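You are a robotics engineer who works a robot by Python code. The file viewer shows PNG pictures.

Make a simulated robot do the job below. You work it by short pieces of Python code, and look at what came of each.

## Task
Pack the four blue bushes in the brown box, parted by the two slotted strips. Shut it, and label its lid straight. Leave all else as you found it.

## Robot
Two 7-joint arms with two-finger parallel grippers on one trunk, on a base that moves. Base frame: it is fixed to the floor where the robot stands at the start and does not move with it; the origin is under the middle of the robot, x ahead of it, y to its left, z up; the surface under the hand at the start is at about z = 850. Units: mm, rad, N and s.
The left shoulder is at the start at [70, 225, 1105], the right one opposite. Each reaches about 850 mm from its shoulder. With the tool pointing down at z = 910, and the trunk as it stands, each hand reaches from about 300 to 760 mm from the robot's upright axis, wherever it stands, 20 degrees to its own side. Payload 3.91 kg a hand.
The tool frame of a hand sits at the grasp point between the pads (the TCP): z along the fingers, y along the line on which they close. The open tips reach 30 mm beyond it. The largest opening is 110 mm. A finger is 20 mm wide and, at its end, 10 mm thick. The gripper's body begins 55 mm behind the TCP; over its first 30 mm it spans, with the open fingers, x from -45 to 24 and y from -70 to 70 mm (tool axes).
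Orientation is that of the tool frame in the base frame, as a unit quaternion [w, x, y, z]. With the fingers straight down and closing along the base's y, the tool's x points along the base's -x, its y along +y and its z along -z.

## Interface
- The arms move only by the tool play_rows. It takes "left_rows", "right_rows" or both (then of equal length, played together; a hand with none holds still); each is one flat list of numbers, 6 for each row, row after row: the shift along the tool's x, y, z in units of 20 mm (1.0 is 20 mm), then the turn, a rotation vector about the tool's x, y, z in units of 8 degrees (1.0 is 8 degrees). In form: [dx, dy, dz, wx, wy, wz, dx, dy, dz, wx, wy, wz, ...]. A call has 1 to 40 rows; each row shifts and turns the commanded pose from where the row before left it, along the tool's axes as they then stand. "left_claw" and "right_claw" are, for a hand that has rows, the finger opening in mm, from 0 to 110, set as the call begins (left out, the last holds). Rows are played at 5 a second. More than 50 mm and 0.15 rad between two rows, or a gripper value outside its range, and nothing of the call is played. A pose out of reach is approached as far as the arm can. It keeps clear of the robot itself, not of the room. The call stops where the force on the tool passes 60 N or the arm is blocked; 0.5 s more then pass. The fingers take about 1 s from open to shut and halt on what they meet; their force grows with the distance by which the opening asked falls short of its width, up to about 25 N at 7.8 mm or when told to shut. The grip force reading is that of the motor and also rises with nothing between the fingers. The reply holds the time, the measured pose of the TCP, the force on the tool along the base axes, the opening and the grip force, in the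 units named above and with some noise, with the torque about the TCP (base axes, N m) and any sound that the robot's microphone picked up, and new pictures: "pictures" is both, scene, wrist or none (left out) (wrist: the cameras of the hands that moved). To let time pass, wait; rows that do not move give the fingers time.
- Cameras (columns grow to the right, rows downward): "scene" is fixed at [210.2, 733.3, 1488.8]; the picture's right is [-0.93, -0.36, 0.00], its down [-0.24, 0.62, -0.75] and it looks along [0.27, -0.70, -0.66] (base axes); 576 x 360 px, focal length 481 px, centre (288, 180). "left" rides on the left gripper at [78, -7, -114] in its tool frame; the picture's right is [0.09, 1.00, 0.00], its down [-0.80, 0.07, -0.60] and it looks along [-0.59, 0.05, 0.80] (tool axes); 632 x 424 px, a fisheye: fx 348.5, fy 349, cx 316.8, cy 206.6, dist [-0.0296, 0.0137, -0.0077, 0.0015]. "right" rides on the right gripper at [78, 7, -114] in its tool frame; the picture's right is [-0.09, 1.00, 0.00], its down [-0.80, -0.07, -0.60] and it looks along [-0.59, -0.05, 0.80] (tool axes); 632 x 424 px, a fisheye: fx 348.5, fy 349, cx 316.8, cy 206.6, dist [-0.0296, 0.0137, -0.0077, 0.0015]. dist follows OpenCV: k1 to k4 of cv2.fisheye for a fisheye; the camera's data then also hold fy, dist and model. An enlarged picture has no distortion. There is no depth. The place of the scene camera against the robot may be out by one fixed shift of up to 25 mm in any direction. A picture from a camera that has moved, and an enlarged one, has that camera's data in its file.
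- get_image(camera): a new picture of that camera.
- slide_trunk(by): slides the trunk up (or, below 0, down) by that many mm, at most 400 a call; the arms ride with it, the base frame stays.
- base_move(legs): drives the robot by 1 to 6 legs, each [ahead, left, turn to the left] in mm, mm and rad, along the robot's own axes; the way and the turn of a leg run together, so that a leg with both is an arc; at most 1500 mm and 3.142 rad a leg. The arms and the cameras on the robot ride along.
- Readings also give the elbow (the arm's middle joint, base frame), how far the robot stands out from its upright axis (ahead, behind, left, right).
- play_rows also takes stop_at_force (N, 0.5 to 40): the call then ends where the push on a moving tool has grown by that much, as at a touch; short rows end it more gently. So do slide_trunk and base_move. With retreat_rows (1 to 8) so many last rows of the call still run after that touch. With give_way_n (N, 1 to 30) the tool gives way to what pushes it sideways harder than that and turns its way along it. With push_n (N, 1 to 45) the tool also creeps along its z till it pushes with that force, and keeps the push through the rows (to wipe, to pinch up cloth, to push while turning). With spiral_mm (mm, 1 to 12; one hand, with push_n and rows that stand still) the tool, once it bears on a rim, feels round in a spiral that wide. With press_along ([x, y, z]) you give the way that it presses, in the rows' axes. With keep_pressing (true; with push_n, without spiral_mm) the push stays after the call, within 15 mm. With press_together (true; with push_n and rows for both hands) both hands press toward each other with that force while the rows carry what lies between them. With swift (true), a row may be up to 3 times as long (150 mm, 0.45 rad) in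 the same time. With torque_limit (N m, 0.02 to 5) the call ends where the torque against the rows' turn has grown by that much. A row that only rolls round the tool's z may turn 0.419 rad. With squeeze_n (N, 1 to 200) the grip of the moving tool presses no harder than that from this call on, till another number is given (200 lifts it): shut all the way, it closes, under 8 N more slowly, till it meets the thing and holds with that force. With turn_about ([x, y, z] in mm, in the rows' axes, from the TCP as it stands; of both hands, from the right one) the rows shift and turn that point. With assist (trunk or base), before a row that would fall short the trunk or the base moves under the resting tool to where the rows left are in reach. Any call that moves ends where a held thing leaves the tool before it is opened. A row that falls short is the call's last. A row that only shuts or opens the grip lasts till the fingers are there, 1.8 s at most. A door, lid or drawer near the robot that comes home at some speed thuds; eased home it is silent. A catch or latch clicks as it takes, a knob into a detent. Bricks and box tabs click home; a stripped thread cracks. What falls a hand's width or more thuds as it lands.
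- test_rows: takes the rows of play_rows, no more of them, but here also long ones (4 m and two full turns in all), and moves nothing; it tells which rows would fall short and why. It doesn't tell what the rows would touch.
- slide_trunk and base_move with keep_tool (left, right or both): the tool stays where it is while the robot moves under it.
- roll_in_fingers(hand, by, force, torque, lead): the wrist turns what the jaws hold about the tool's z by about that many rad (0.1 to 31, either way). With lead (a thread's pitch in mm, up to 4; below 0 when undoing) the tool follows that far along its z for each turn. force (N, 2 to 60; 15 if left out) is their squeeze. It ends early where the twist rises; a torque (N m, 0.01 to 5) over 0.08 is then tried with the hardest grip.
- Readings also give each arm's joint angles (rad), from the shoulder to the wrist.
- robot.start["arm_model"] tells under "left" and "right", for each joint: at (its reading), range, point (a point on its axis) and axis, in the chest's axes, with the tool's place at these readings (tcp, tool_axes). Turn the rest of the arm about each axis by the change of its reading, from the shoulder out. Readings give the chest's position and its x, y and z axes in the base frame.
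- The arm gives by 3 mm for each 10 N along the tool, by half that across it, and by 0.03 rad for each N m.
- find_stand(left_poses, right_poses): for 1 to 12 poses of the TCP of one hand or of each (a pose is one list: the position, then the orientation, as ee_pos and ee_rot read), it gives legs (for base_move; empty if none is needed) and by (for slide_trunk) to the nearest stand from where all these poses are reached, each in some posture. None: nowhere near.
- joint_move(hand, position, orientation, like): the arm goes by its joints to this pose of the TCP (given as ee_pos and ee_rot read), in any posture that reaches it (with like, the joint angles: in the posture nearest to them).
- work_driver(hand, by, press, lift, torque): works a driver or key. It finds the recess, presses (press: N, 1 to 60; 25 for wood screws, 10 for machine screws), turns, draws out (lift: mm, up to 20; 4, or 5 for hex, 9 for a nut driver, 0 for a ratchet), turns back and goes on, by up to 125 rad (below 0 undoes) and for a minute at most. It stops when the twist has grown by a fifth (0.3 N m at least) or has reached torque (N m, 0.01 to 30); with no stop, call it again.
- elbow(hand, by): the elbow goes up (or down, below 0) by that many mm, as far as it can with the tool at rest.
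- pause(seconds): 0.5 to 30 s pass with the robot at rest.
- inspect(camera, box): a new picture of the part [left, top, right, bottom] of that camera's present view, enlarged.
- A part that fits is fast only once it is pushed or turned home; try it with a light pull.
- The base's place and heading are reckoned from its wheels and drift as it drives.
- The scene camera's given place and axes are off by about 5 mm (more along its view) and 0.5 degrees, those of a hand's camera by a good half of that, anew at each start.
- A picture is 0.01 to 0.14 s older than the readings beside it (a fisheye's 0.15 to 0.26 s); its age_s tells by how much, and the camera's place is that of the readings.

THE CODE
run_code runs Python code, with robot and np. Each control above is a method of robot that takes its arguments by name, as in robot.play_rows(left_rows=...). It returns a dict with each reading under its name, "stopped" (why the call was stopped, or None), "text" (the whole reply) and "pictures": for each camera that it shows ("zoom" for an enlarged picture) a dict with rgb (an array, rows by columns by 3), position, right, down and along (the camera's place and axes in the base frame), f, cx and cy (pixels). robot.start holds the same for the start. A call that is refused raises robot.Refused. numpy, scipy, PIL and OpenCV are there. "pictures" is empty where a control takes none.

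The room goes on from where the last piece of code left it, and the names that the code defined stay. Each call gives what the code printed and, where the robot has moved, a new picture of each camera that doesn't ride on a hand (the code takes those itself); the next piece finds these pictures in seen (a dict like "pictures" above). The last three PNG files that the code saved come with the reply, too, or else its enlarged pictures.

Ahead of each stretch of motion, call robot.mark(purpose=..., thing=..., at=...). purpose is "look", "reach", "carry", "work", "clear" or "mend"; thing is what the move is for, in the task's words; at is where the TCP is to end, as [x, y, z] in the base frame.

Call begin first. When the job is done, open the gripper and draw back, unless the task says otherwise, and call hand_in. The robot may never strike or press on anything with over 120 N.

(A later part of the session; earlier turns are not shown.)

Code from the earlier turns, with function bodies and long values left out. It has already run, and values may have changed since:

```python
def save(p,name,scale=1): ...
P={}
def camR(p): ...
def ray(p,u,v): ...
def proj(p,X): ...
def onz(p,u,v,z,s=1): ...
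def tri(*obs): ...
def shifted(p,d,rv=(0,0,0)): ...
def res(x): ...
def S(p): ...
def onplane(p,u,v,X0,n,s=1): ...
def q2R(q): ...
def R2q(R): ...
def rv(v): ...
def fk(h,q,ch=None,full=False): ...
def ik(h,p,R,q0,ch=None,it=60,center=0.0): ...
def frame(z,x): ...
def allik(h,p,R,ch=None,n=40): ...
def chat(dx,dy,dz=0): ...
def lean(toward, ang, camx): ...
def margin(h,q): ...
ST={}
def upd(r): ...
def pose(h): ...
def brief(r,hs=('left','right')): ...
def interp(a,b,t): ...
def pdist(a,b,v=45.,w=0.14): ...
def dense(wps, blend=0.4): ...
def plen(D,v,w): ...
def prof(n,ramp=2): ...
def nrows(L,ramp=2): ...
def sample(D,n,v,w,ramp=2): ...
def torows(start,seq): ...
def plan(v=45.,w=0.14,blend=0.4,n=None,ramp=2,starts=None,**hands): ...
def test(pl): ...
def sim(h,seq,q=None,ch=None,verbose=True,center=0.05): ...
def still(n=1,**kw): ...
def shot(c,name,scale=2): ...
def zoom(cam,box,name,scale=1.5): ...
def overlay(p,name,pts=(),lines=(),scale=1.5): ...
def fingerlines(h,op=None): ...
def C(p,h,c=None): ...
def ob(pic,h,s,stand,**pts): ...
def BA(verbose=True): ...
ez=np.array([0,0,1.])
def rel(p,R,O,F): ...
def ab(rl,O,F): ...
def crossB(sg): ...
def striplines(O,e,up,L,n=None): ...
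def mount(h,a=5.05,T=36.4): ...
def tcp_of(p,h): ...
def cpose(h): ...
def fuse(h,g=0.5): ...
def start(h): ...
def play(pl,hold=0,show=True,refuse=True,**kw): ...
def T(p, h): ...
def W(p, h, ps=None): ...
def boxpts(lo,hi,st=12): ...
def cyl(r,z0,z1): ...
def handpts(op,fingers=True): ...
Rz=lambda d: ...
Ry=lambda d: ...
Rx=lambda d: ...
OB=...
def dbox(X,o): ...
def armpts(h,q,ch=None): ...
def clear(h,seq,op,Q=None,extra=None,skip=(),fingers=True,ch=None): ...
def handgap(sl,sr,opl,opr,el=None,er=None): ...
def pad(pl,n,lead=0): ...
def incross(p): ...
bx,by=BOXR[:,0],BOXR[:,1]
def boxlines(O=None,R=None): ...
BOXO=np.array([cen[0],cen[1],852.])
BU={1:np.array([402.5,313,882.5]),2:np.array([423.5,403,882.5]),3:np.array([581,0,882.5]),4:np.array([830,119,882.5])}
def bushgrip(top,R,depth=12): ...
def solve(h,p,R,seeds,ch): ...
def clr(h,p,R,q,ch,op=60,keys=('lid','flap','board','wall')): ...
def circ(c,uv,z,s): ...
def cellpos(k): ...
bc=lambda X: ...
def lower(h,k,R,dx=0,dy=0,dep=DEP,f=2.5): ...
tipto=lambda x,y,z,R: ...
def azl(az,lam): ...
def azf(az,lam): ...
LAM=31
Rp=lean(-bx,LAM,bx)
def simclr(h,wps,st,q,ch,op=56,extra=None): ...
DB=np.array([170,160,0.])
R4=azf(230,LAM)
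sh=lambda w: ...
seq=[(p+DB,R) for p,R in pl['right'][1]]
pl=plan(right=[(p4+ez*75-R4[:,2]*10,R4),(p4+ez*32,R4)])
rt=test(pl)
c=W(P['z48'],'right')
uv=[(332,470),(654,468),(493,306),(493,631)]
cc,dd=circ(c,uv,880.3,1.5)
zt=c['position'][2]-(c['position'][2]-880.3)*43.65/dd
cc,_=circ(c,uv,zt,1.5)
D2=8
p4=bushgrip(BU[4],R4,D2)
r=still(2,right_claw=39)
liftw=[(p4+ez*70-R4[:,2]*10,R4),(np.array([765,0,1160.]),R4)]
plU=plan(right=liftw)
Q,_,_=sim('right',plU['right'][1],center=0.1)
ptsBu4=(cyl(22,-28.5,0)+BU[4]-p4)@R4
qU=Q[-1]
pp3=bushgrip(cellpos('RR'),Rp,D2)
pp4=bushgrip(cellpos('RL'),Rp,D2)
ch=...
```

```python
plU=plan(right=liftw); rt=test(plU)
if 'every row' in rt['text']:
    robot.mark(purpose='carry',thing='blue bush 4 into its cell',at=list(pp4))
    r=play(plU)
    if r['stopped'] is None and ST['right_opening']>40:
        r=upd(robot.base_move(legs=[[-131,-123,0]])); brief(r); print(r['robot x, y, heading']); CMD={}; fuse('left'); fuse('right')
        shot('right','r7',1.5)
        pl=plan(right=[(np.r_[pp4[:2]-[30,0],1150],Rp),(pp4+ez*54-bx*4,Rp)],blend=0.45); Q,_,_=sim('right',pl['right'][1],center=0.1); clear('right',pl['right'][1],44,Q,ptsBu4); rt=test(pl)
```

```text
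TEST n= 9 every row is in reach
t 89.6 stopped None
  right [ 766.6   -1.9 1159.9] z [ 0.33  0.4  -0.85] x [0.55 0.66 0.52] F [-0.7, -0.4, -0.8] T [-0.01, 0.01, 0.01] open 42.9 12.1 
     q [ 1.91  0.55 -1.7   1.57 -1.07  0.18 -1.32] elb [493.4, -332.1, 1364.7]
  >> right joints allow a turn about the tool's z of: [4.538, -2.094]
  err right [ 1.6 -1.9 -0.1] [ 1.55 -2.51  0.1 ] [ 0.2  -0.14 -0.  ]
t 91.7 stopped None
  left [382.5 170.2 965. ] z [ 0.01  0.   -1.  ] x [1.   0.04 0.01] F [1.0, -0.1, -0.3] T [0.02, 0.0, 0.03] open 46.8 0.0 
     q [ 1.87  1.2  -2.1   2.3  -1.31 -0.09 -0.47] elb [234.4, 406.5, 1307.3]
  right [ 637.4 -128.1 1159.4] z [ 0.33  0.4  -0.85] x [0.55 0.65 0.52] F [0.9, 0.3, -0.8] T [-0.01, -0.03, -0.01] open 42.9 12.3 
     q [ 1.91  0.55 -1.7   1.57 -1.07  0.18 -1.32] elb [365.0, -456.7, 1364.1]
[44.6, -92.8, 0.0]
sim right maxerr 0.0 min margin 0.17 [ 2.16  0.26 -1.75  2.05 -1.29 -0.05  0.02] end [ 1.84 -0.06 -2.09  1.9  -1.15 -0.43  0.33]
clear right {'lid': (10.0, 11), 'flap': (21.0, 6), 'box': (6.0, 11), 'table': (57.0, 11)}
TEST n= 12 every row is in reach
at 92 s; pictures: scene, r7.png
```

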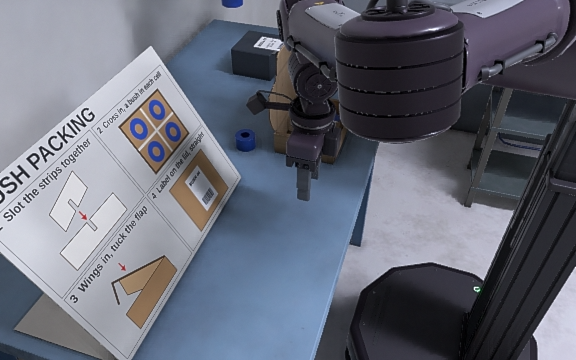

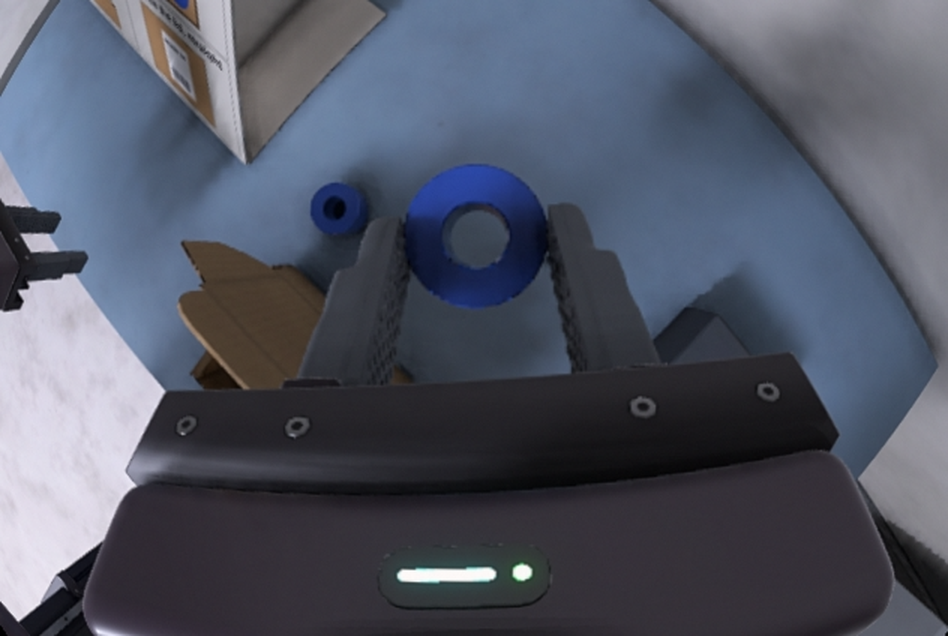

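```python
c=W(P['r7'],'right'); b3=onz(c,335,207,880.3,1.5); print('bush3',b3,'board corner',onz(c,247,164,852,1.5),'wing tip',onz(c,182,242,1008,1.5))
dr=b3-BU[3]; print('drift',dr)
if np.linalg.norm(dr)<6:
    BU[3]=b3; BOXO=BOXO+dr+by*2.2; BOXR=Rz(2.0); bx,by=BOXR[:,0],BOXR[:,1]
    for k in['lid','flap','box']: OB[k]=(BOXO,BOXR)+OB[k][2:]
    Rp=lean(-bx,LAM,bx); pp4=bushgrip(cellpos('RL'),Rp,9)
    pl=plan(right=[(np.r_[pp4[:2]-[35,0],1150],Rp),(pp4+ez*55-bx*5,Rp)],blend=0.45); clear('right',pl['right'][1],44,None,ptsBu4)
    r=play(pl,hold=2); zoom('right',[100,0,550,280],'z50',2)
```

```text
bush3 [582.07   1.36 880.3 ] board corner [544.7  106.68 852.  ] wing tip [ 513.18   26.9  1008.  ]
drift [0.37 1.06 0.  ]
clear right {'lid': (11.0, 11), 'flap': (24.0, 8), 'box': (6.0, 11), 'table': (57.0, 11)}
t 94.7 stopped None
  right [464.9 -45.1 953. ] z [ 0.51  0.01 -0.86] x [0.86 0.03 0.51] F [0.3, -0.6, -1.0] T [0.01, -0.02, 0.01] open 42.9 12.0 
     q [ 1.89 -0.12 -2.14  1.89 -1.11 -0.38  0.39] elb [394.8, -265.4, 1358.8]
  >> right joints allow a turn about the tool's z of: [2.793, -1.396]
  err right [-0.75  1.92 -2.32] [-1.24  0.97 -1.49] [-0.1   0.26 -0.36]
at 95 s; pictures: scene, z50.png
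```

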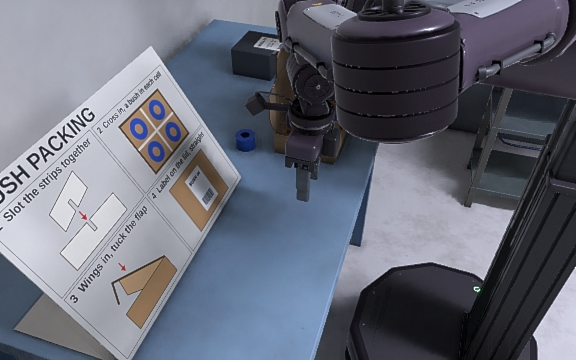

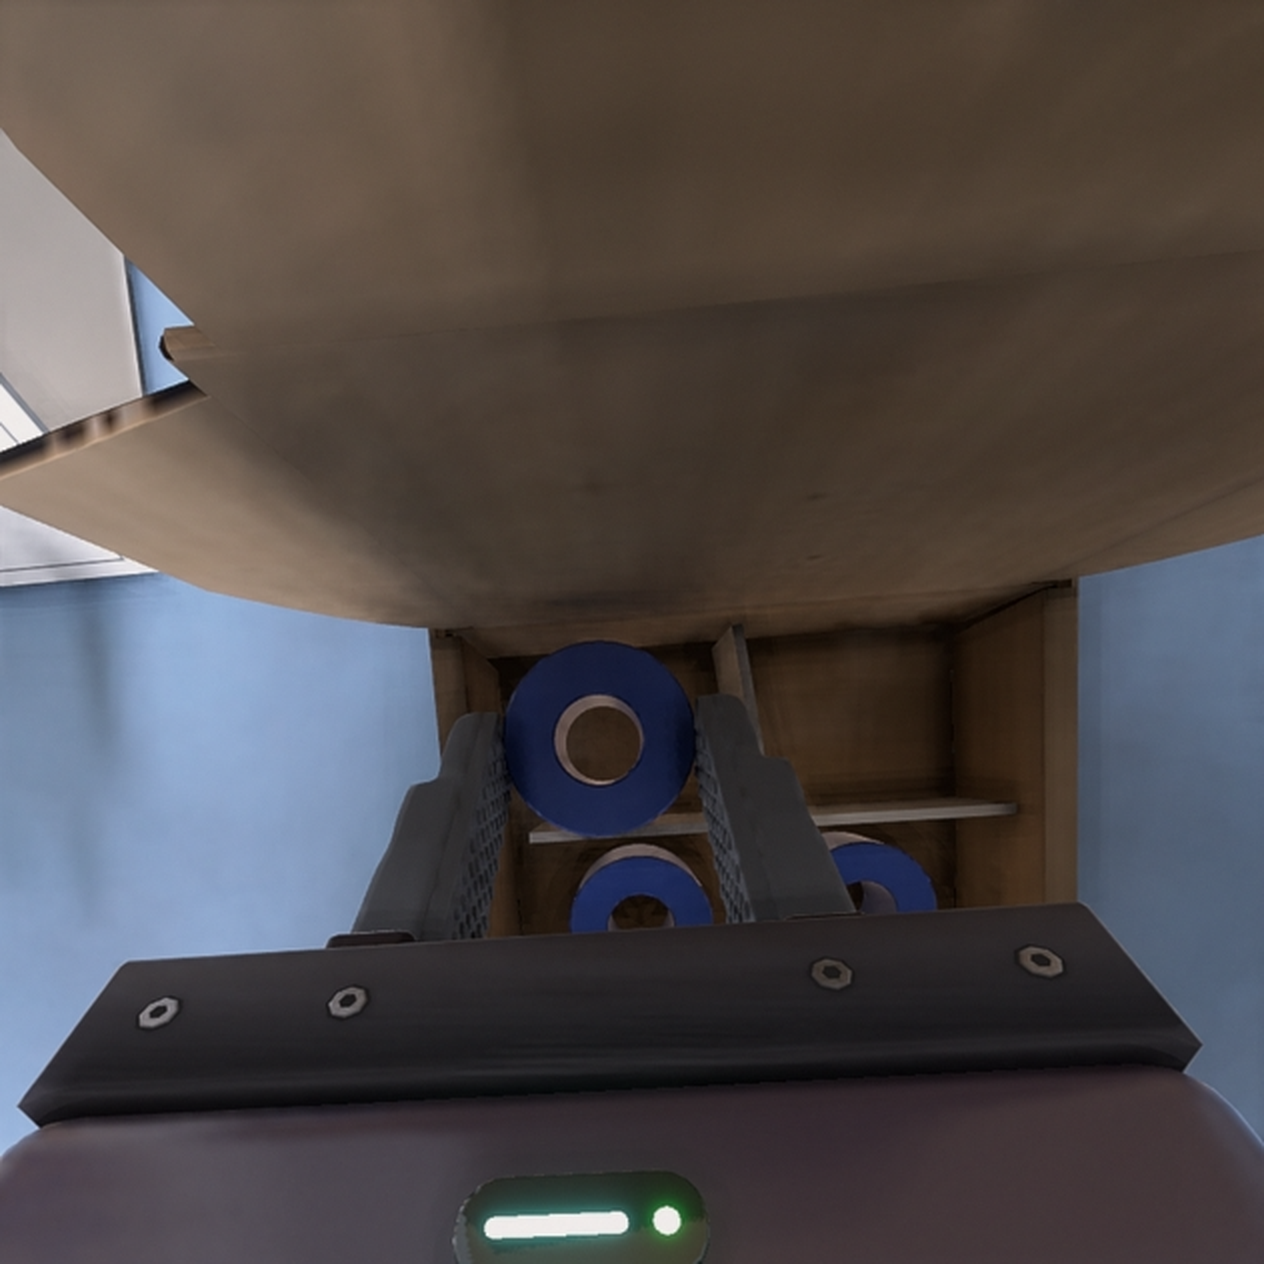

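```python
zoom('right',[225,120,525,300],'z51',2)
c=W(P['z50'],'right')
for zr in(902.3,904.5):
    print('cross',[bc(onz(c,u,v,zr-9.1,2)) for u,v in[(529,838),(1016,809),(738,626),(758,750)]])
    print('rim',[bc(onz(c,u,v,zr,2)) for u,v in[(458,636),(1046,589),(467,712),(1046,900)]])
pR,RR=CMD['right']; tp=pR+30*RR[:,2]
uv=[(505,740),(696,738),(600,641),(600,836)]; cc,dd=circ(c,uv,tp[2]+9,2); print('tip',bc(tp),'bush',bc(np.r_[cc,0]),dd,'top above tip',c['position'][2]-(c['position'][2]-tp[2]-9)*44/dd+0.7-tp[2])
```

```text
cross [array([ 3.74, 62.19, 41.2 ]), array([  1.97, -76.47,  41.2 ]), array([58.91, -1.6 , 41.2 ]), array([24.1 , -5.31, 41.2 ])]
rim [array([61.02, 75.38, 50.3 ]), array([ 59.88, -80.04,  50.3 ]), array([40.53, 74.88, 50.3 ]), array([-22.57, -79.1 ,  50.3 ])]
cross [array([ 3.95, 61.86, 43.4 ]), array([  2.2 , -75.28,  43.4 ]), array([58.51, -1.23, 43.4 ]), array([24.08, -4.9 , 43.4 ])]
rim [array([60.58, 74.88, 52.5 ]), array([ 59.45, -78.74,  52.5 ]), array([40.32, 74.39, 52.5 ]), array([-22.05, -77.82,  52.5 ])]
tip [28.68 38.1  77.01] bush [  28.68   37.72 -852.  ] 42.746773531097254 top above tip 5.157723376008107
at 95 s; pictures: z51.png
```

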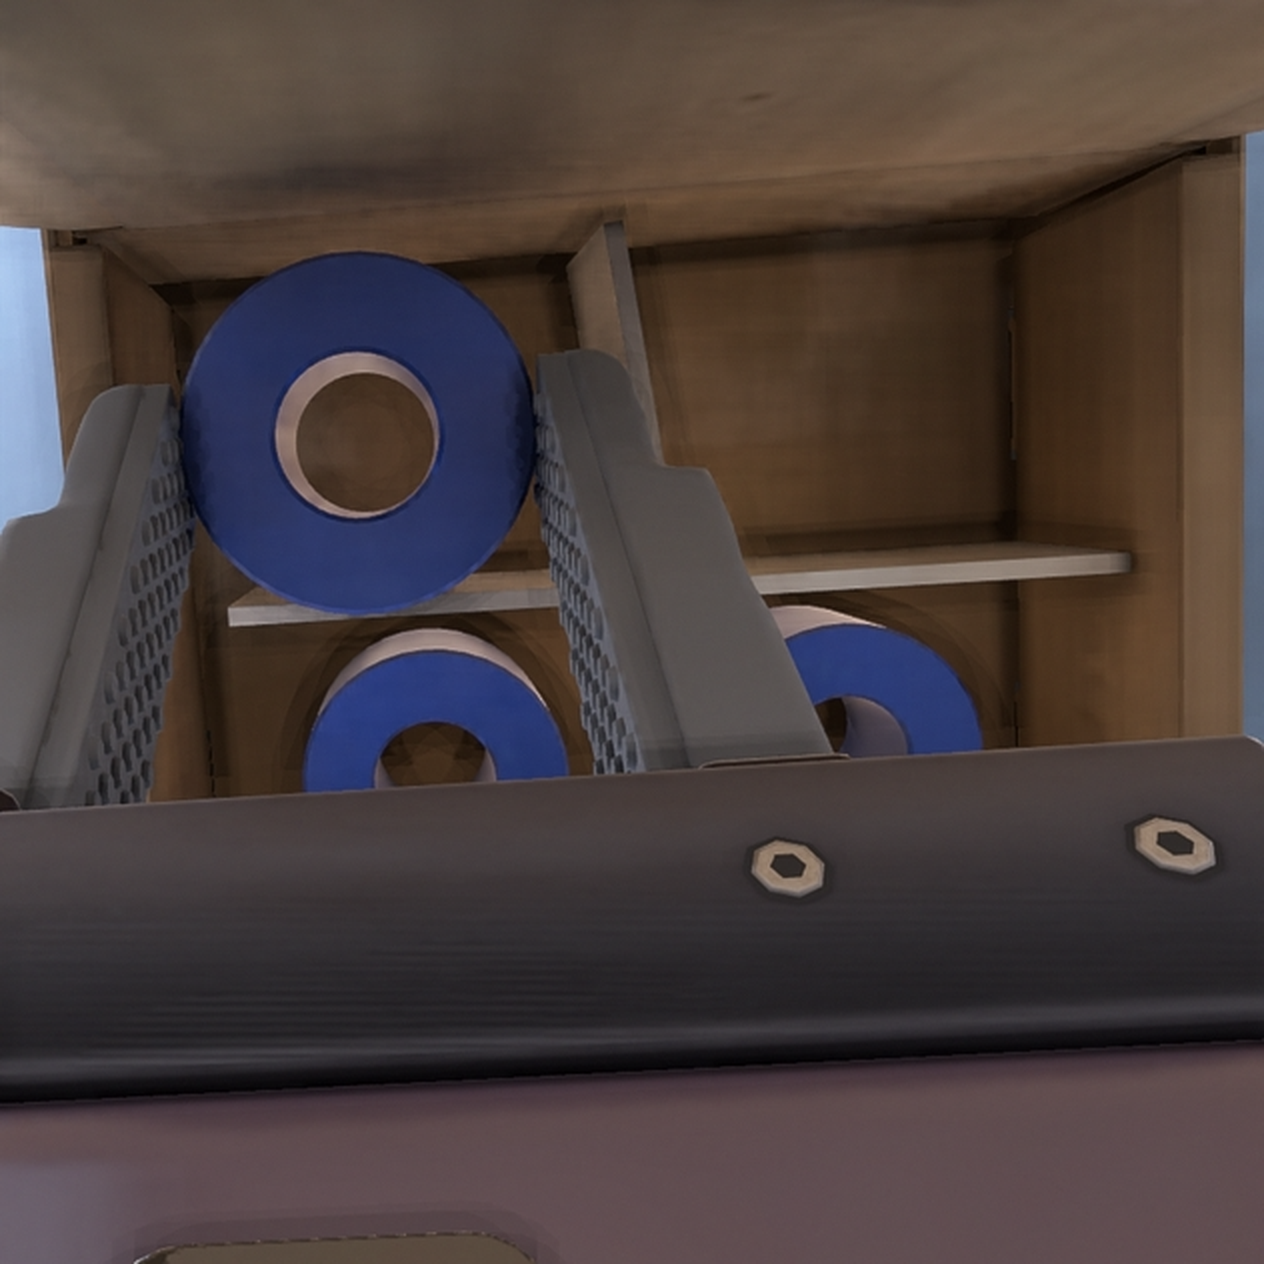

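```python
def lower2(h,x,y,R,z1=33,z2=21,ztop=62):
    robot.mark(purpose='carry',thing='blue bush into its cell',at=list(tipto(x,y,z2+4,R)[0]))
    a=plan(**{h:[tipto(x,y,ztop,R),tipto(x,y,z1,R)]},v=5,ramp=1,blend=0.4); b=plan(**{h:[tipto(x,y,z2,R)]},v=2.2,ramp=0,starts={h:tipto(x,y,z1,R)})
    r=play({h:(a[h][0],a[h][1]+b[h][1])},stop_at_force=2.5)
    p,R_=CMD[h]; print('tip in box',bc(p+30*R_[:,2])); return r
r=lower2('right',33,34.2,Rp,ztop=70)
zoom('right',[170,60,490,300],'z52',1.5)
```

```text
t 98.7 stopped stopped in row 17 (right hand): the force on the tool changed by as much as was asked; the commanded pose now lies on the row's line, as far along as the tool got
  right [469.6 -50.4 902.7] z [ 0.51  0.01 -0.86] x [0.86 0.03 0.51] F [0.7, 0.1, -0.5] T [-0.03, 0.02, 0.0] open 42.9 12.3 
     q [ 1.74 -0.13 -2.21  1.8  -1.05 -0.49  0.32] elb [404.3, -260.4, 1319.3]
  >> right joints allow a turn about the tool's z of: [2.967, -1.222] | stopped in row 17 (right hand): the force on the tool changed by as much as was asked; the commanded pose now lies on the row's line, as far along as the tool got
  err right [-0.17 -0.02  3.98] [0.07 0.41 5.33] [-0.1   0.26 -0.36]
tip in box [32.82 34.28 25.58]
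at 99 s; pictures: scene, z52.png
```

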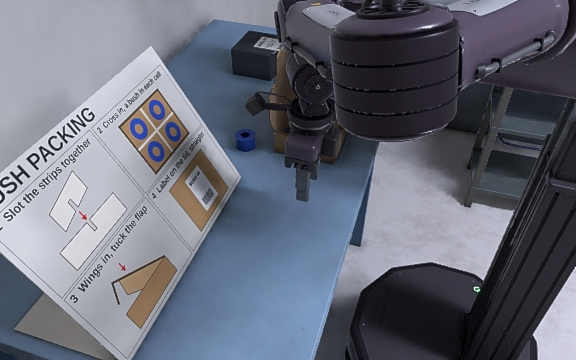

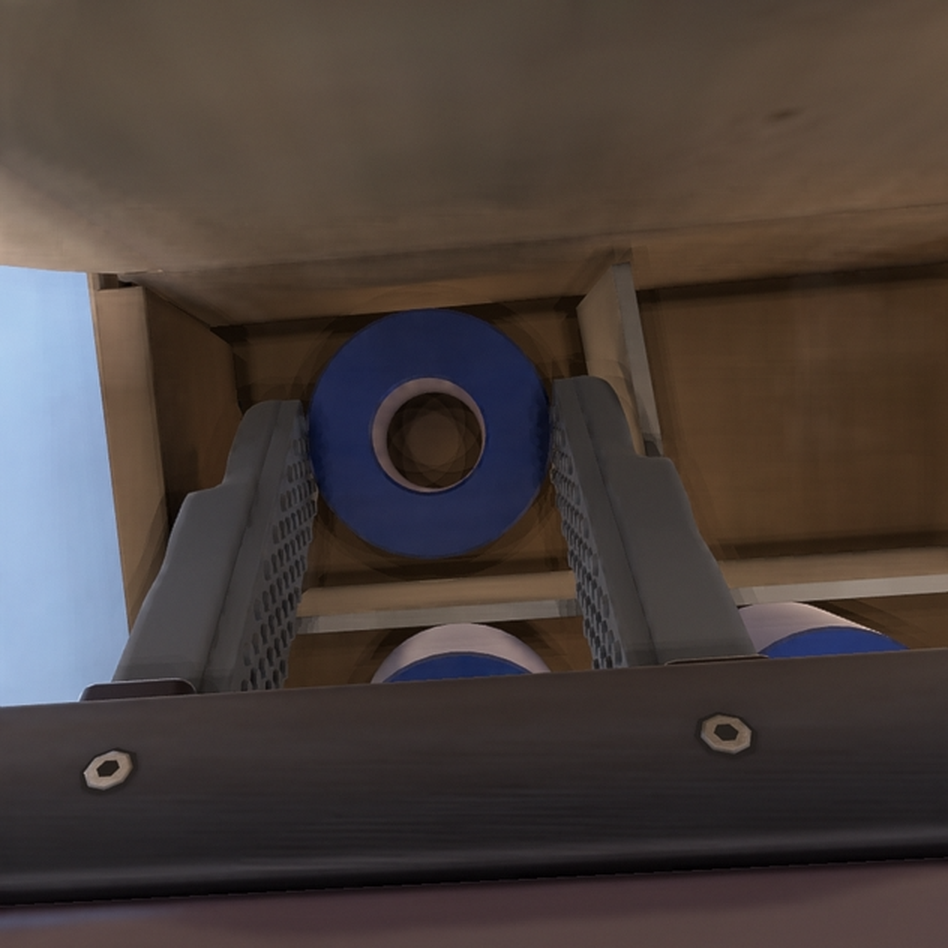

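```python
pR,RR=CMD['right']
robot.mark(purpose='clear',thing='blue bush 4',at=list(pR+ez*40))
r=still(2,right_claw=47.5)
zoom('right',[170,60,490,300],'z53',1.5)
R3=azf(292,LAM); p3=bushgrip(BU[3],R3,9)
a=plan(right=[(pR+ez*36-bx*4,RR)],v=12,ramp=1); s1=a['right'][1][-1]
b=plan(right=[(np.r_[pR[:2]-[22,0],1135],RR),(np.r_[p3[:2]+[22,0],1150],interp((p3,RR),(p3,R3),0.8)[1]),(p3+ez*90+bx*8,R3),(p3+ez*33,R3)],blend=0.45,ramp=1,starts={'right':s1})
pl={'right':(a['right'][0],a['right'][1]+b['right'][1])}
Q,_,_=sim('right',pl['right'][1],center=0.1); clear('right',pl['right'][1][3:],48,Q[3:]); rt=test(pl); handgap([CMD['left']]*40,pl['right'][1],47,48)
```

```text
t 99.5 stopped None
  right [470.7 -50.  902.5] z [ 0.52  0.02 -0.85] x [0.85 0.03 0.52] F [-0.1, 0.7, 0.6] T [-0.01, 0.0, -0.01] open 47.8 0.1 
     q [ 1.74 -0.13 -2.21  1.8  -1.05 -0.5   0.32] elb [406.3, -263.8, 1320.1]
  >> right joints allow a turn about the tool's z of: [2.967, -1.222]
sim right maxerr 0.1 min margin 0.16 [ 1.86  0.01 -1.94  1.96 -1.3  -0.37  0.34] end [ 1.57  0.05 -2.09  1.01 -0.71  0.68 -2.31]
clear right {'lid': (17.0, 21), 'flap': (11.0, 0), 'box': (1.0, 0), 'table': (47.0, 21)}
TEST n= 25 every row is in reach
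hand gap [106 104 103 103 103 103 102 105 120 126 132 138 144 144 144 146 149 153
 158 161 164 171 157 152 151]
at 100 s; pictures: scene, z53.png
```

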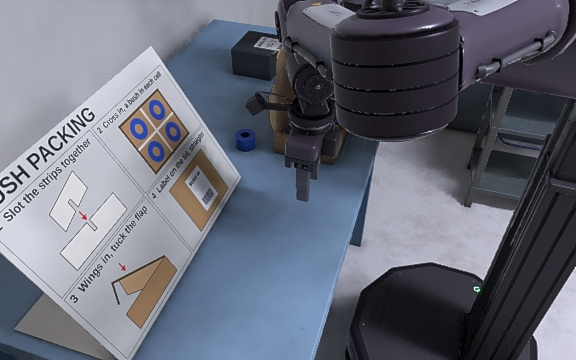

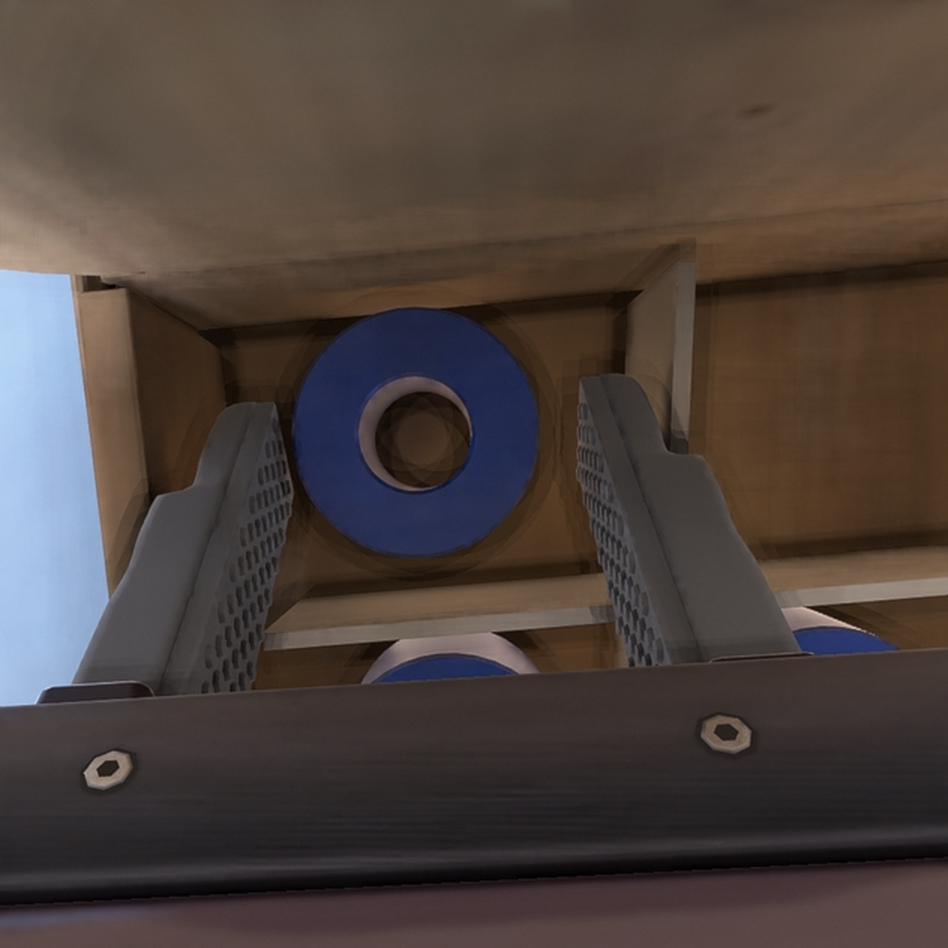

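```python
robot.mark(purpose='reach',thing='blue bush 3, behind the lid',at=list(p3))
r=play(pl,hold=2)
zoom('right',[206,60,426,280],'z54',1.5); shot('right','r8',1.5)
```

```text
t 105.2 stopped None
  right [585.6 -13.3 930.2] z [-0.19  0.48 -0.86] x [-0.33  0.79  0.51] F [0.8, 0.0, 0.5] T [-0.01, 0.07, 0.01] open 47.8 0.1 
     q [ 1.68  0.03 -2.29  1.1  -0.45  0.73 -2.09] elb [412.1, -308.1, 1299.1]
  >> right joints allow a turn about the tool's z of: [5.934, -1.222]
  err right [-2.25 -0.33  0.18] [-0.14  0.68  0.89] [-0.02 -0.24  0.2 ]
at 105 s; pictures: scene, z54.png, r8.png
```

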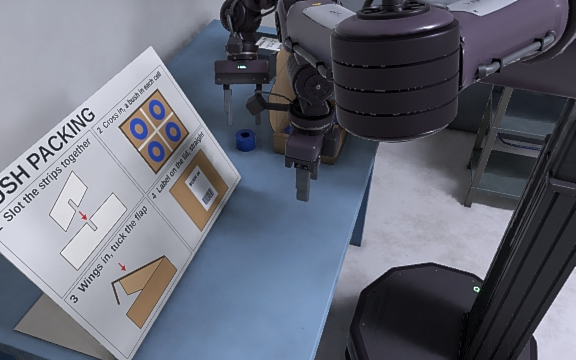

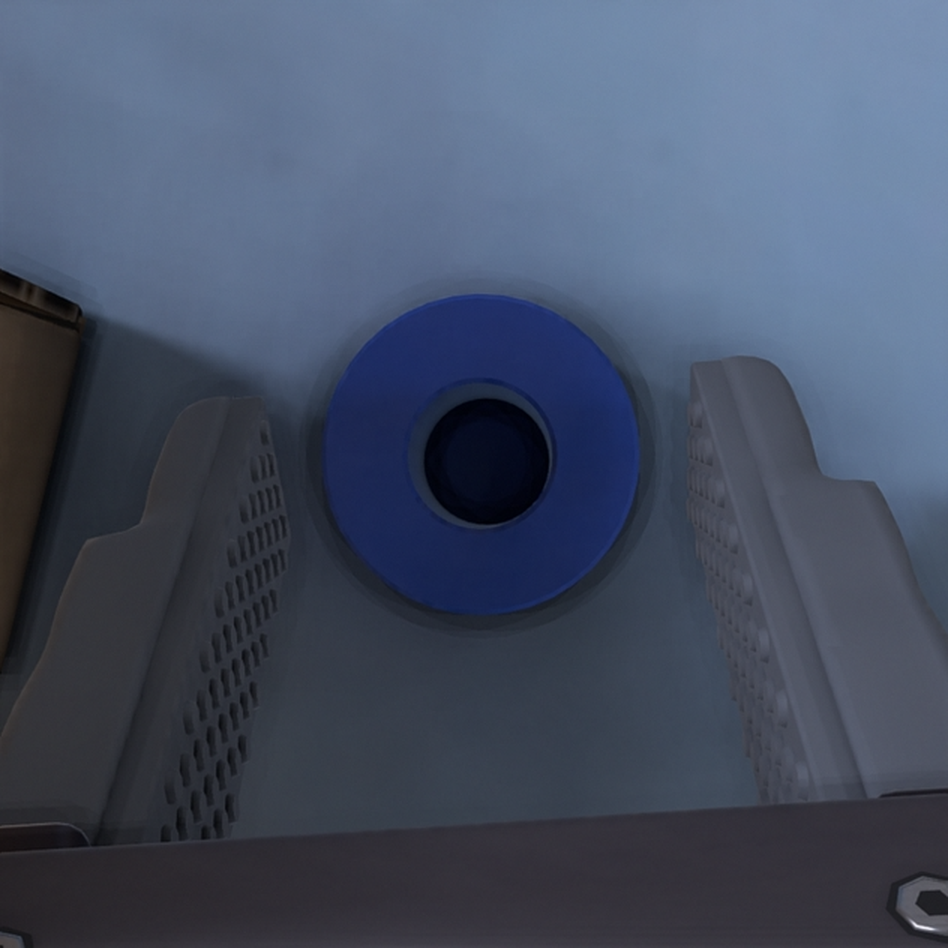

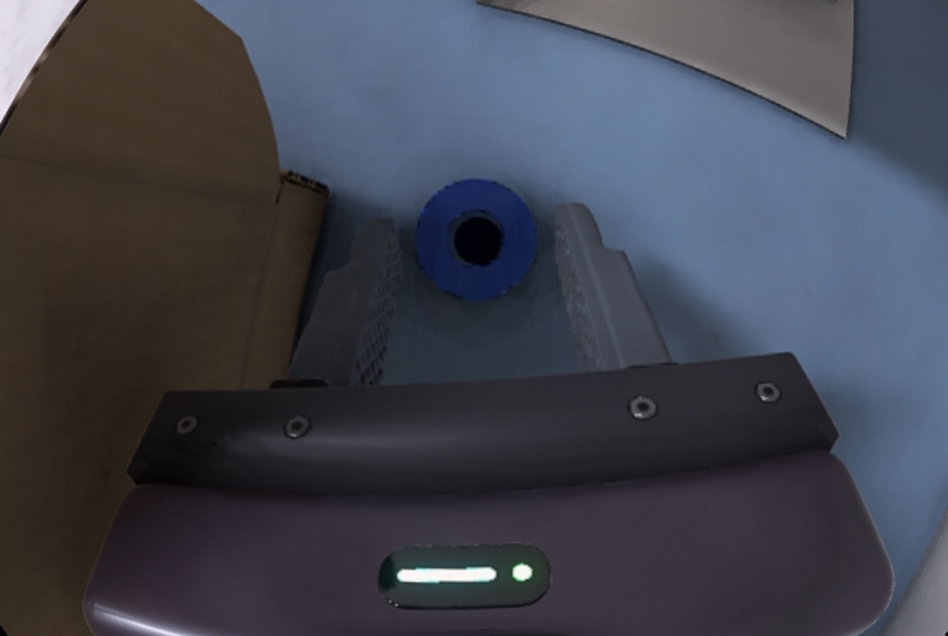

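```python
c=W(P['z54'],'right'); uv=[(324,455),(639,453),(481,294),(481,614)]
cc,dd=circ(c,uv,880.3,1.5); zt=c['position'][2]-(c['position'][2]-880.3)*44.0/dd; cc,_=circ(c,uv,zt,1.5); print(cc,dd,zt)
BU[3]=np.r_[cc,(zt+880.3)/2+0.3]; p3=bushgrip(BU[3],R3,8.5)
r=play(plan(right=[(p3,R3)],v=11),right_claw=57)
r=still(2,right_claw=39)
hov=tipto(29,-38,78,Rp)
pl=plan(right=[(p3+ez*90+bx*8,R3),(np.r_[p3[:2]+[25,-15],1160],interp((p3,Rp),(p3,R3),0.8)[1]),(np.r_[hov[0][:2]-[25,0],1160],Rp),hov],blend=0.45)
Q,_,_=sim('right',pl['right'][1],center=0.1); clear('right',pl['right'][1],44,Q,ptsBu4); rt=test(pl)
if 'every row' in rt['text'] and 40<ST['right_opening']<45:
    robot.mark(purpose='carry',thing='blue bush 3 into its cell',at=list(tipto(33,-36,24,Rp)[0]))
    r=play(pl,hold=2); zoom('right',[100,0,550,280],'z55',2); zoom('right',[130,120,430,300],'z56',2)
```

```text
[580.5    1.37] 43.74476088824902 879.2025754028442
t 106.4 stopped None
  right [586.  -12.7 895.2] z [-0.19  0.47 -0.86] x [-0.32  0.8   0.51] F [-1.0, 0.5, 0.6] T [0.04, 0.01, 0.01] open 56.8 0.1 
     q [ 1.58  0.   -2.27  1.02 -0.47  0.71 -2.15] elb [413.8, -303.1, 1272.8]
  >> right joints allow a turn about the tool's z of: [6.283, -1.047]
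  err right [-0.29  0.26 -2.07] [-0.01 -0.14 -0.52] [-0.13 -0.16  0.13]
t 107.5 stopped None
  right [586.5 -12.  895.2] z [-0.19  0.47 -0.86] x [-0.33  0.79  0.51] F [-0.7, -0.4, 0.1] T [-0.01, 0.0, 0.01] open 43.3 12.0 
     q [ 1.58  0.   -2.27  1.02 -0.47  0.7  -2.15] elb [412.8, -301.8, 1270.8]
  >> right joints allow a turn about the tool's z of: [6.283, -1.047]
sim right maxerr 0.0 min margin 0.19 [ 2.23  0.41 -1.77  2.22 -1.28 -0.02  0.05] end [ 1.81  0.2  -2.12  2.07 -1.13 -0.55  0.22]
clear right {'lid': (11.0, 22), 'flap': (20.0, 1), 'box': (7.0, 22), 'table': (13.0, 0)}
TEST n= 23 every row is in reach
t 112.6 stopped None
  right [ 469.  -124.8  956.1] z [ 0.52  0.02 -0.86] x [0.86 0.03 0.52] F [0.1, -0.7, 0.0] T [0.03, 0.01, -0.02] open 43.3 12.4 
     q [ 1.89  0.15 -2.19  2.08 -1.06 -0.51  0.26] elb [401.7, -347.1, 1361.9]
  >> right joints allow a turn about the tool's z of: [2.967, -2.618]
  err right [ 0.7  -2.13  0.38] [ 1.81 -0.23  1.02] [0.14 0.01 0.06]
at 113 s; pictures: scene, z55.png, z56.png
```

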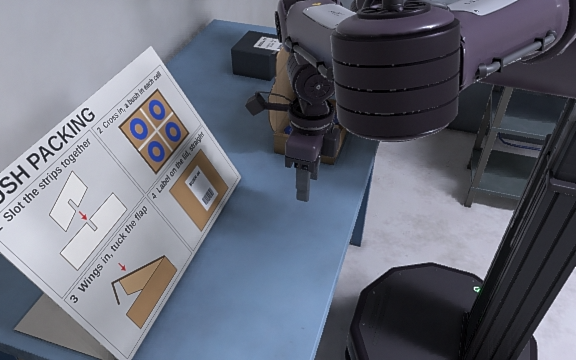

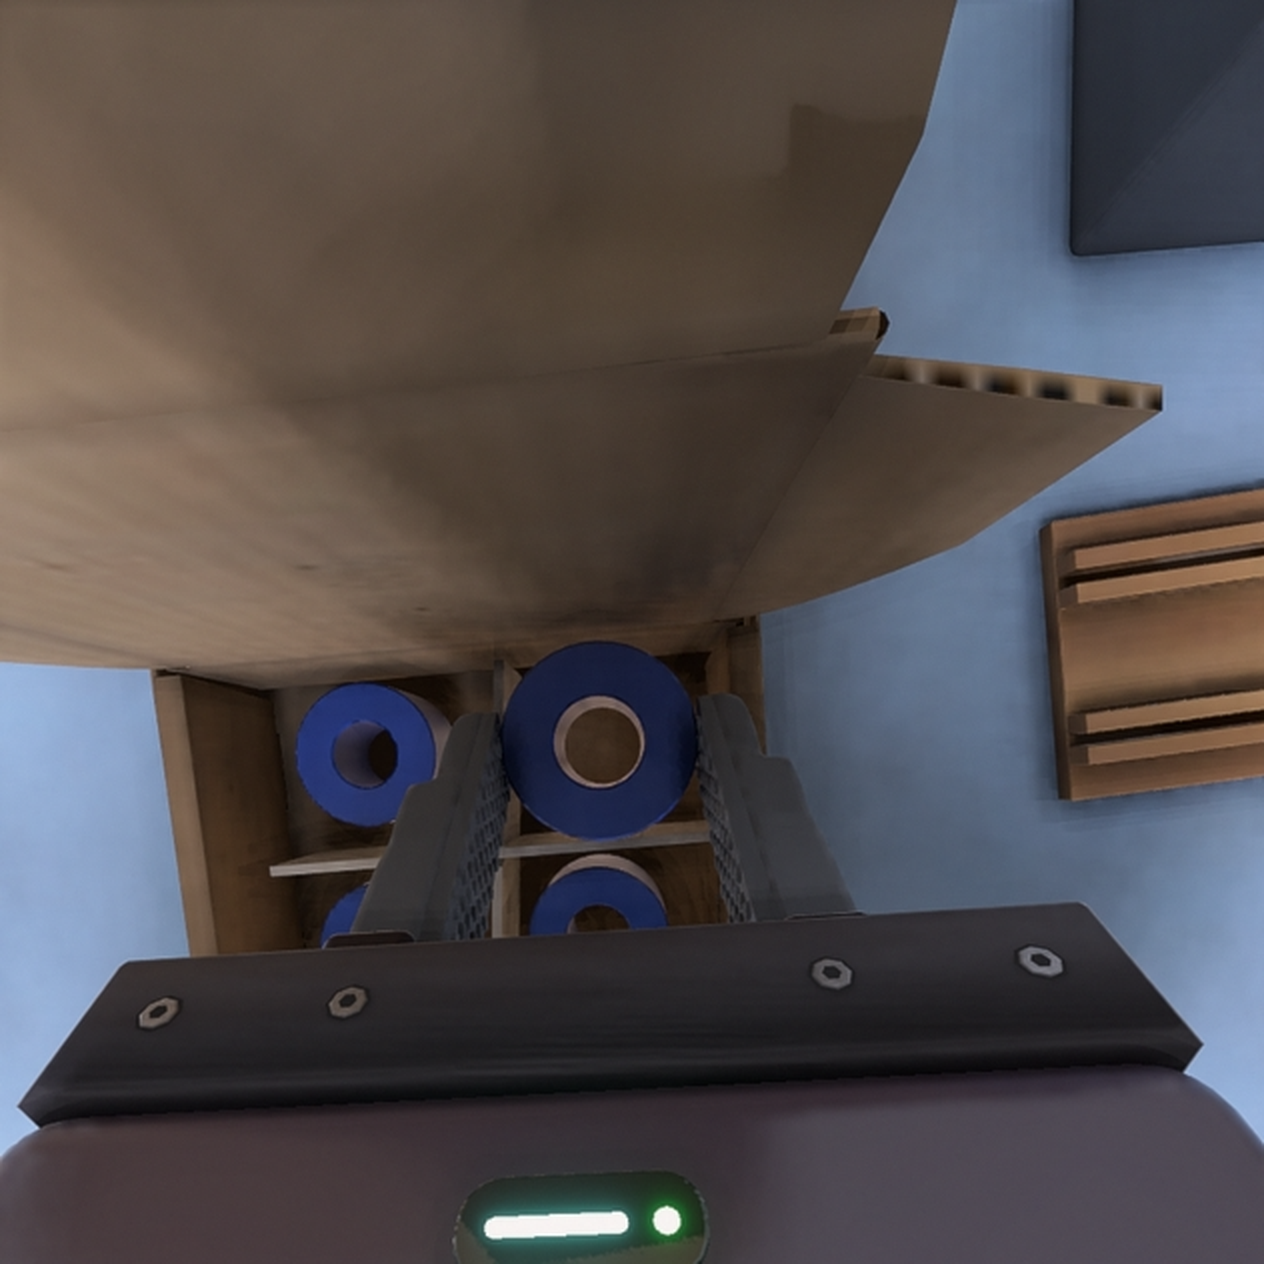

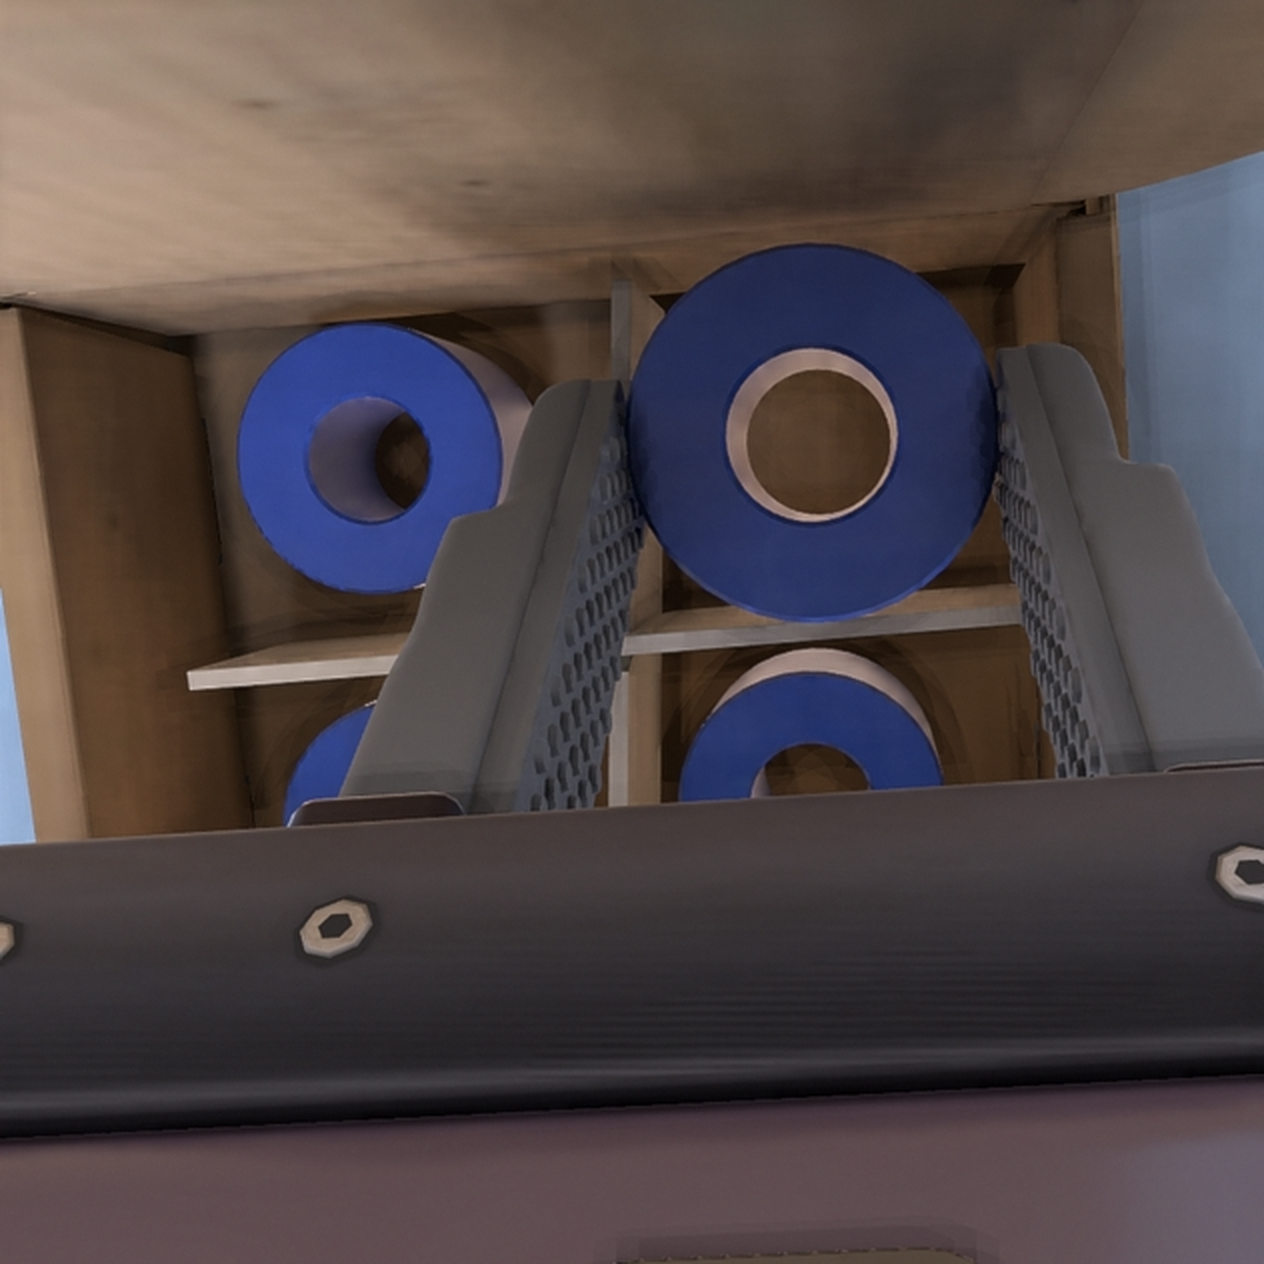

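```python
c=W(P['z56'],'right')
for zr in(902.3,904.5):
    print('cross',[bc(onz(c,u,v,zr-9.1,2)) for u,v in[(188,680),(1020,614),(620,281),(619,378),(618,800)]])
    print('rim',[bc(onz(c,u,v,zr,2)) for u,v in[(19,309),(1056,218),(90,838),(1057,342)]])
pR,RR=CMD['right']; tp=pR+30*RR[:,2]
uv=[(628,432),(999,428),(814,243),(814,622)]; cc,dd=circ(c,uv,tp[2]+9,2); print('tip',bc(tp),'bush',bc(np.r_[cc,0]),dd,'top above tip',c['position'][2]-(c['position'][2]-tp[2]-9)*44/dd+0.7-tp[2])
print('RL',bc(np.r_[circ(c,[(237,458),(501,457),(368,323),(372,594)],883.5,2)[0],0]),'FR',bc(onz(c,810,795,883.5,2)))
```

```text
cross [array([-0.15, 64.89, 41.2 ]), array([  1.13, -66.51,  41.2 ]), array([55.96, -9.43, 41.2 ]), array([41.54, -7.98, 41.2 ]), array([-23.88,  -1.93,  41.2 ])]
rim [array([57.71, 78.52, 50.3 ]), array([ 58.12, -73.88,  50.3 ]), array([-22.45,  78.37,  50.3 ]), array([ 40.83, -73.06,  50.3 ])]
cross [array([ 0.11, 63.69, 43.4 ]), array([  1.37, -66.27,  43.4 ]), array([55.6 , -9.82, 43.4 ]), array([41.33, -8.38, 43.4 ]), array([-23.36,  -2.39,  43.4 ])]
rim [array([57.31, 77.11, 52.5 ]), array([ 57.72, -73.55,  52.5 ]), array([-21.93,  76.96,  52.5 ]), array([ 40.62, -72.73,  52.5 ])]
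tip [ 29.36 -38.34  78.21] bush [  28.9   -38.56 -852.  ] 43.838543828278986 top above tip 9.129440443040949
RL [  32.56   35.8  -852.  ] FR [-27.34 -31.64  31.5 ]
at 113 s; pictures: none, as the robot has not moved
```

```python
BOXO=BOXO+bx*(-3.4)+by*2.4; BOXR=Rz(2.3); bx,by=BOXR[:,0],BOXR[:,1]
for k in['lid','flap','box']: OB[k]=(BOXO,BOXR)+OB[k][2:]
Rp=CMD['right'][1]
robot.mark(purpose='mend',thing='cross of slotted strips, back to the middle',at=list(tipto(34,-24.3,49,Rp)[0]))
r=play(plan(right=[tipto(34,-39,49,Rp),tipto(34,-24.3,49,Rp)],v=5,ramp=1,blend=0.3),hold=1,stop_at_force=3)
zoom('right',[130,100,470,300],'z57',2)
```

```text
t 115.2 stopped None
  right [ 470.3 -106.2  925.5] z [ 0.52  0.02 -0.86] x [0.86 0.03 0.52] F [-0.5, -0.7, -1.1] T [-0.02, 0.03, 0.0] open 43.3 12.3 
     q [ 1.8   0.08 -2.21  1.99 -1.04 -0.55  0.26] elb [407.1, -327.2, 1338.2]
  >> right joints allow a turn about the tool's z of: [2.967, -2.094]
  err right [ 0.84  0.17 -1.22] [1.18 0.45 0.42] [0.1  0.   0.05]
at 115 s; pictures: scene, z57.png
```

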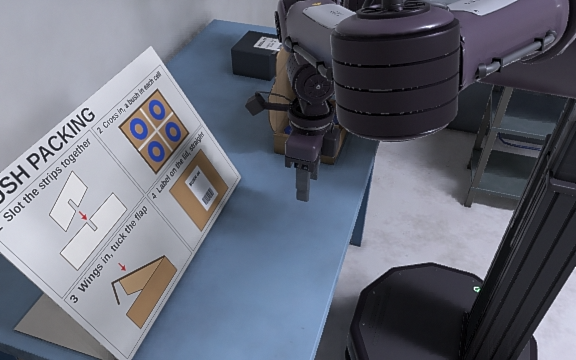

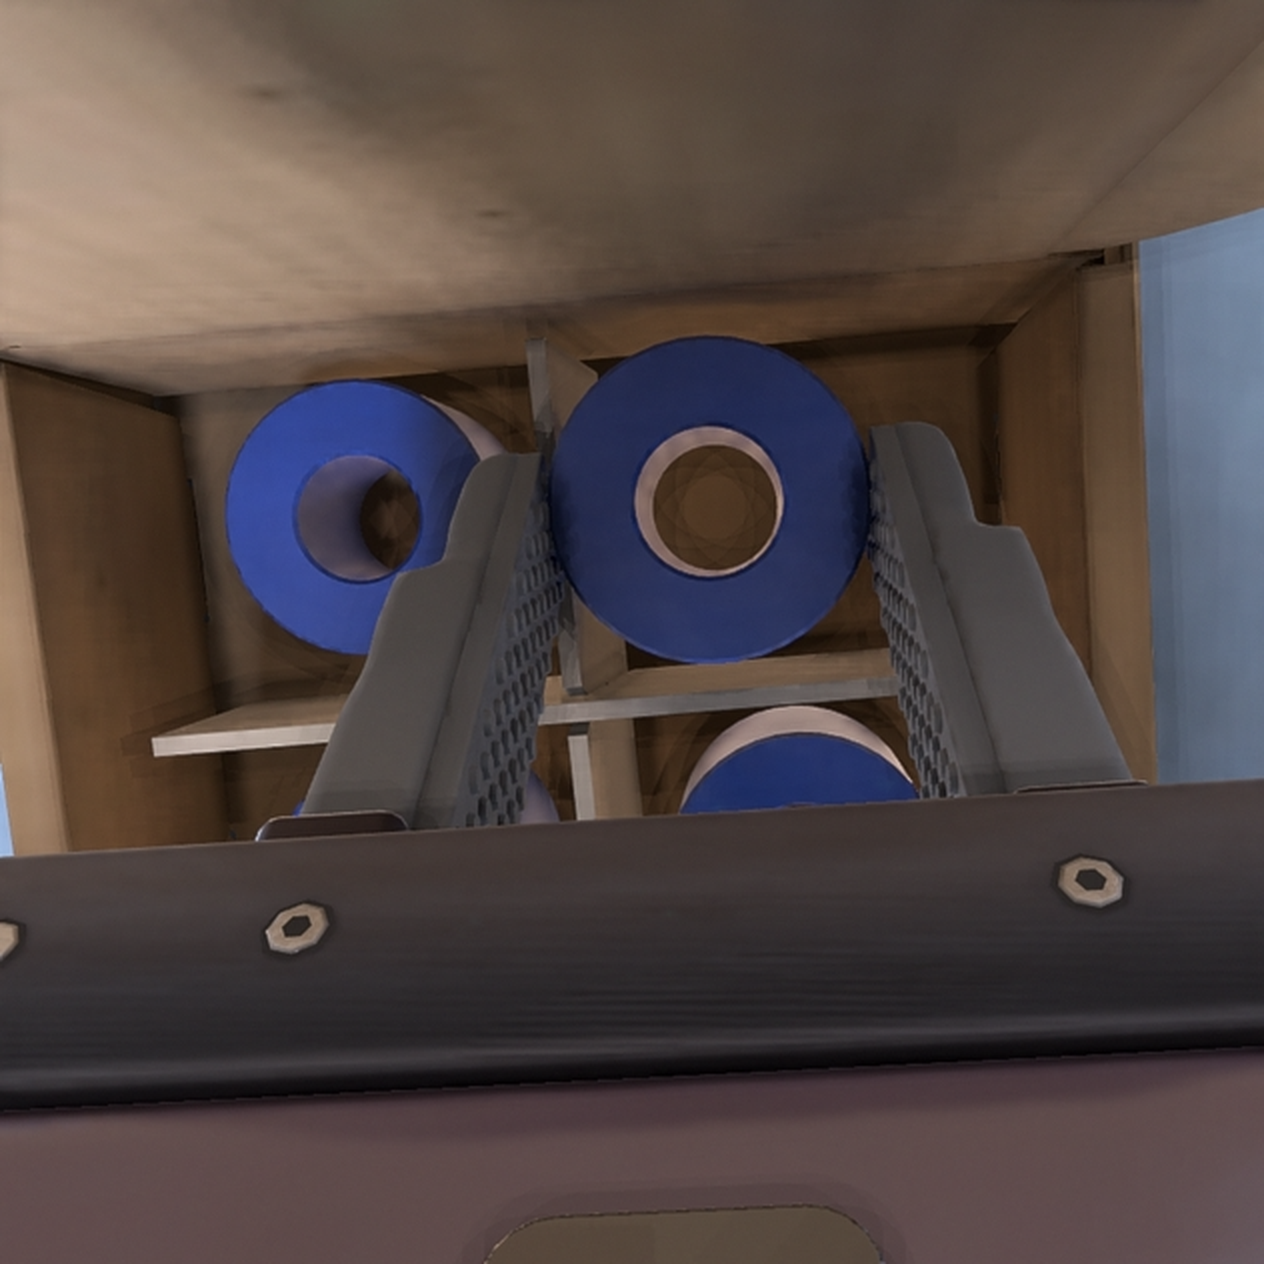

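```python
c=W(P['z57'],'right')
for zr in(902.3,):
    print('cross',[bc(onz(c,u,v,zr-9.1,2)) for u,v in[(153,746),(895,688),(536,339),(573,685),(584,818)]])
    print('rim',[bc(onz(c,u,v,zr,2)) for u,v in[(6,364),(1076,267),(67,850),(1090,680)]])
```

```text
cross [array([ 3.63, 66.48, 41.2 ]), array([  4.27, -49.61,  41.2 ]), array([60.53,  0.15, 41.2 ]), array([ 8.35, -0.63, 41.2 ]), array([-12.52,  -0.44,  41.2 ])]
rim [array([62.01, 75.71, 50.3 ]), array([ 61.92, -76.88,  50.3 ]), array([-9.91, 76.65, 50.3 ]), array([  4.64, -76.19,  50.3 ])]
at 115 s; pictures: none, as the robot has not moved
```

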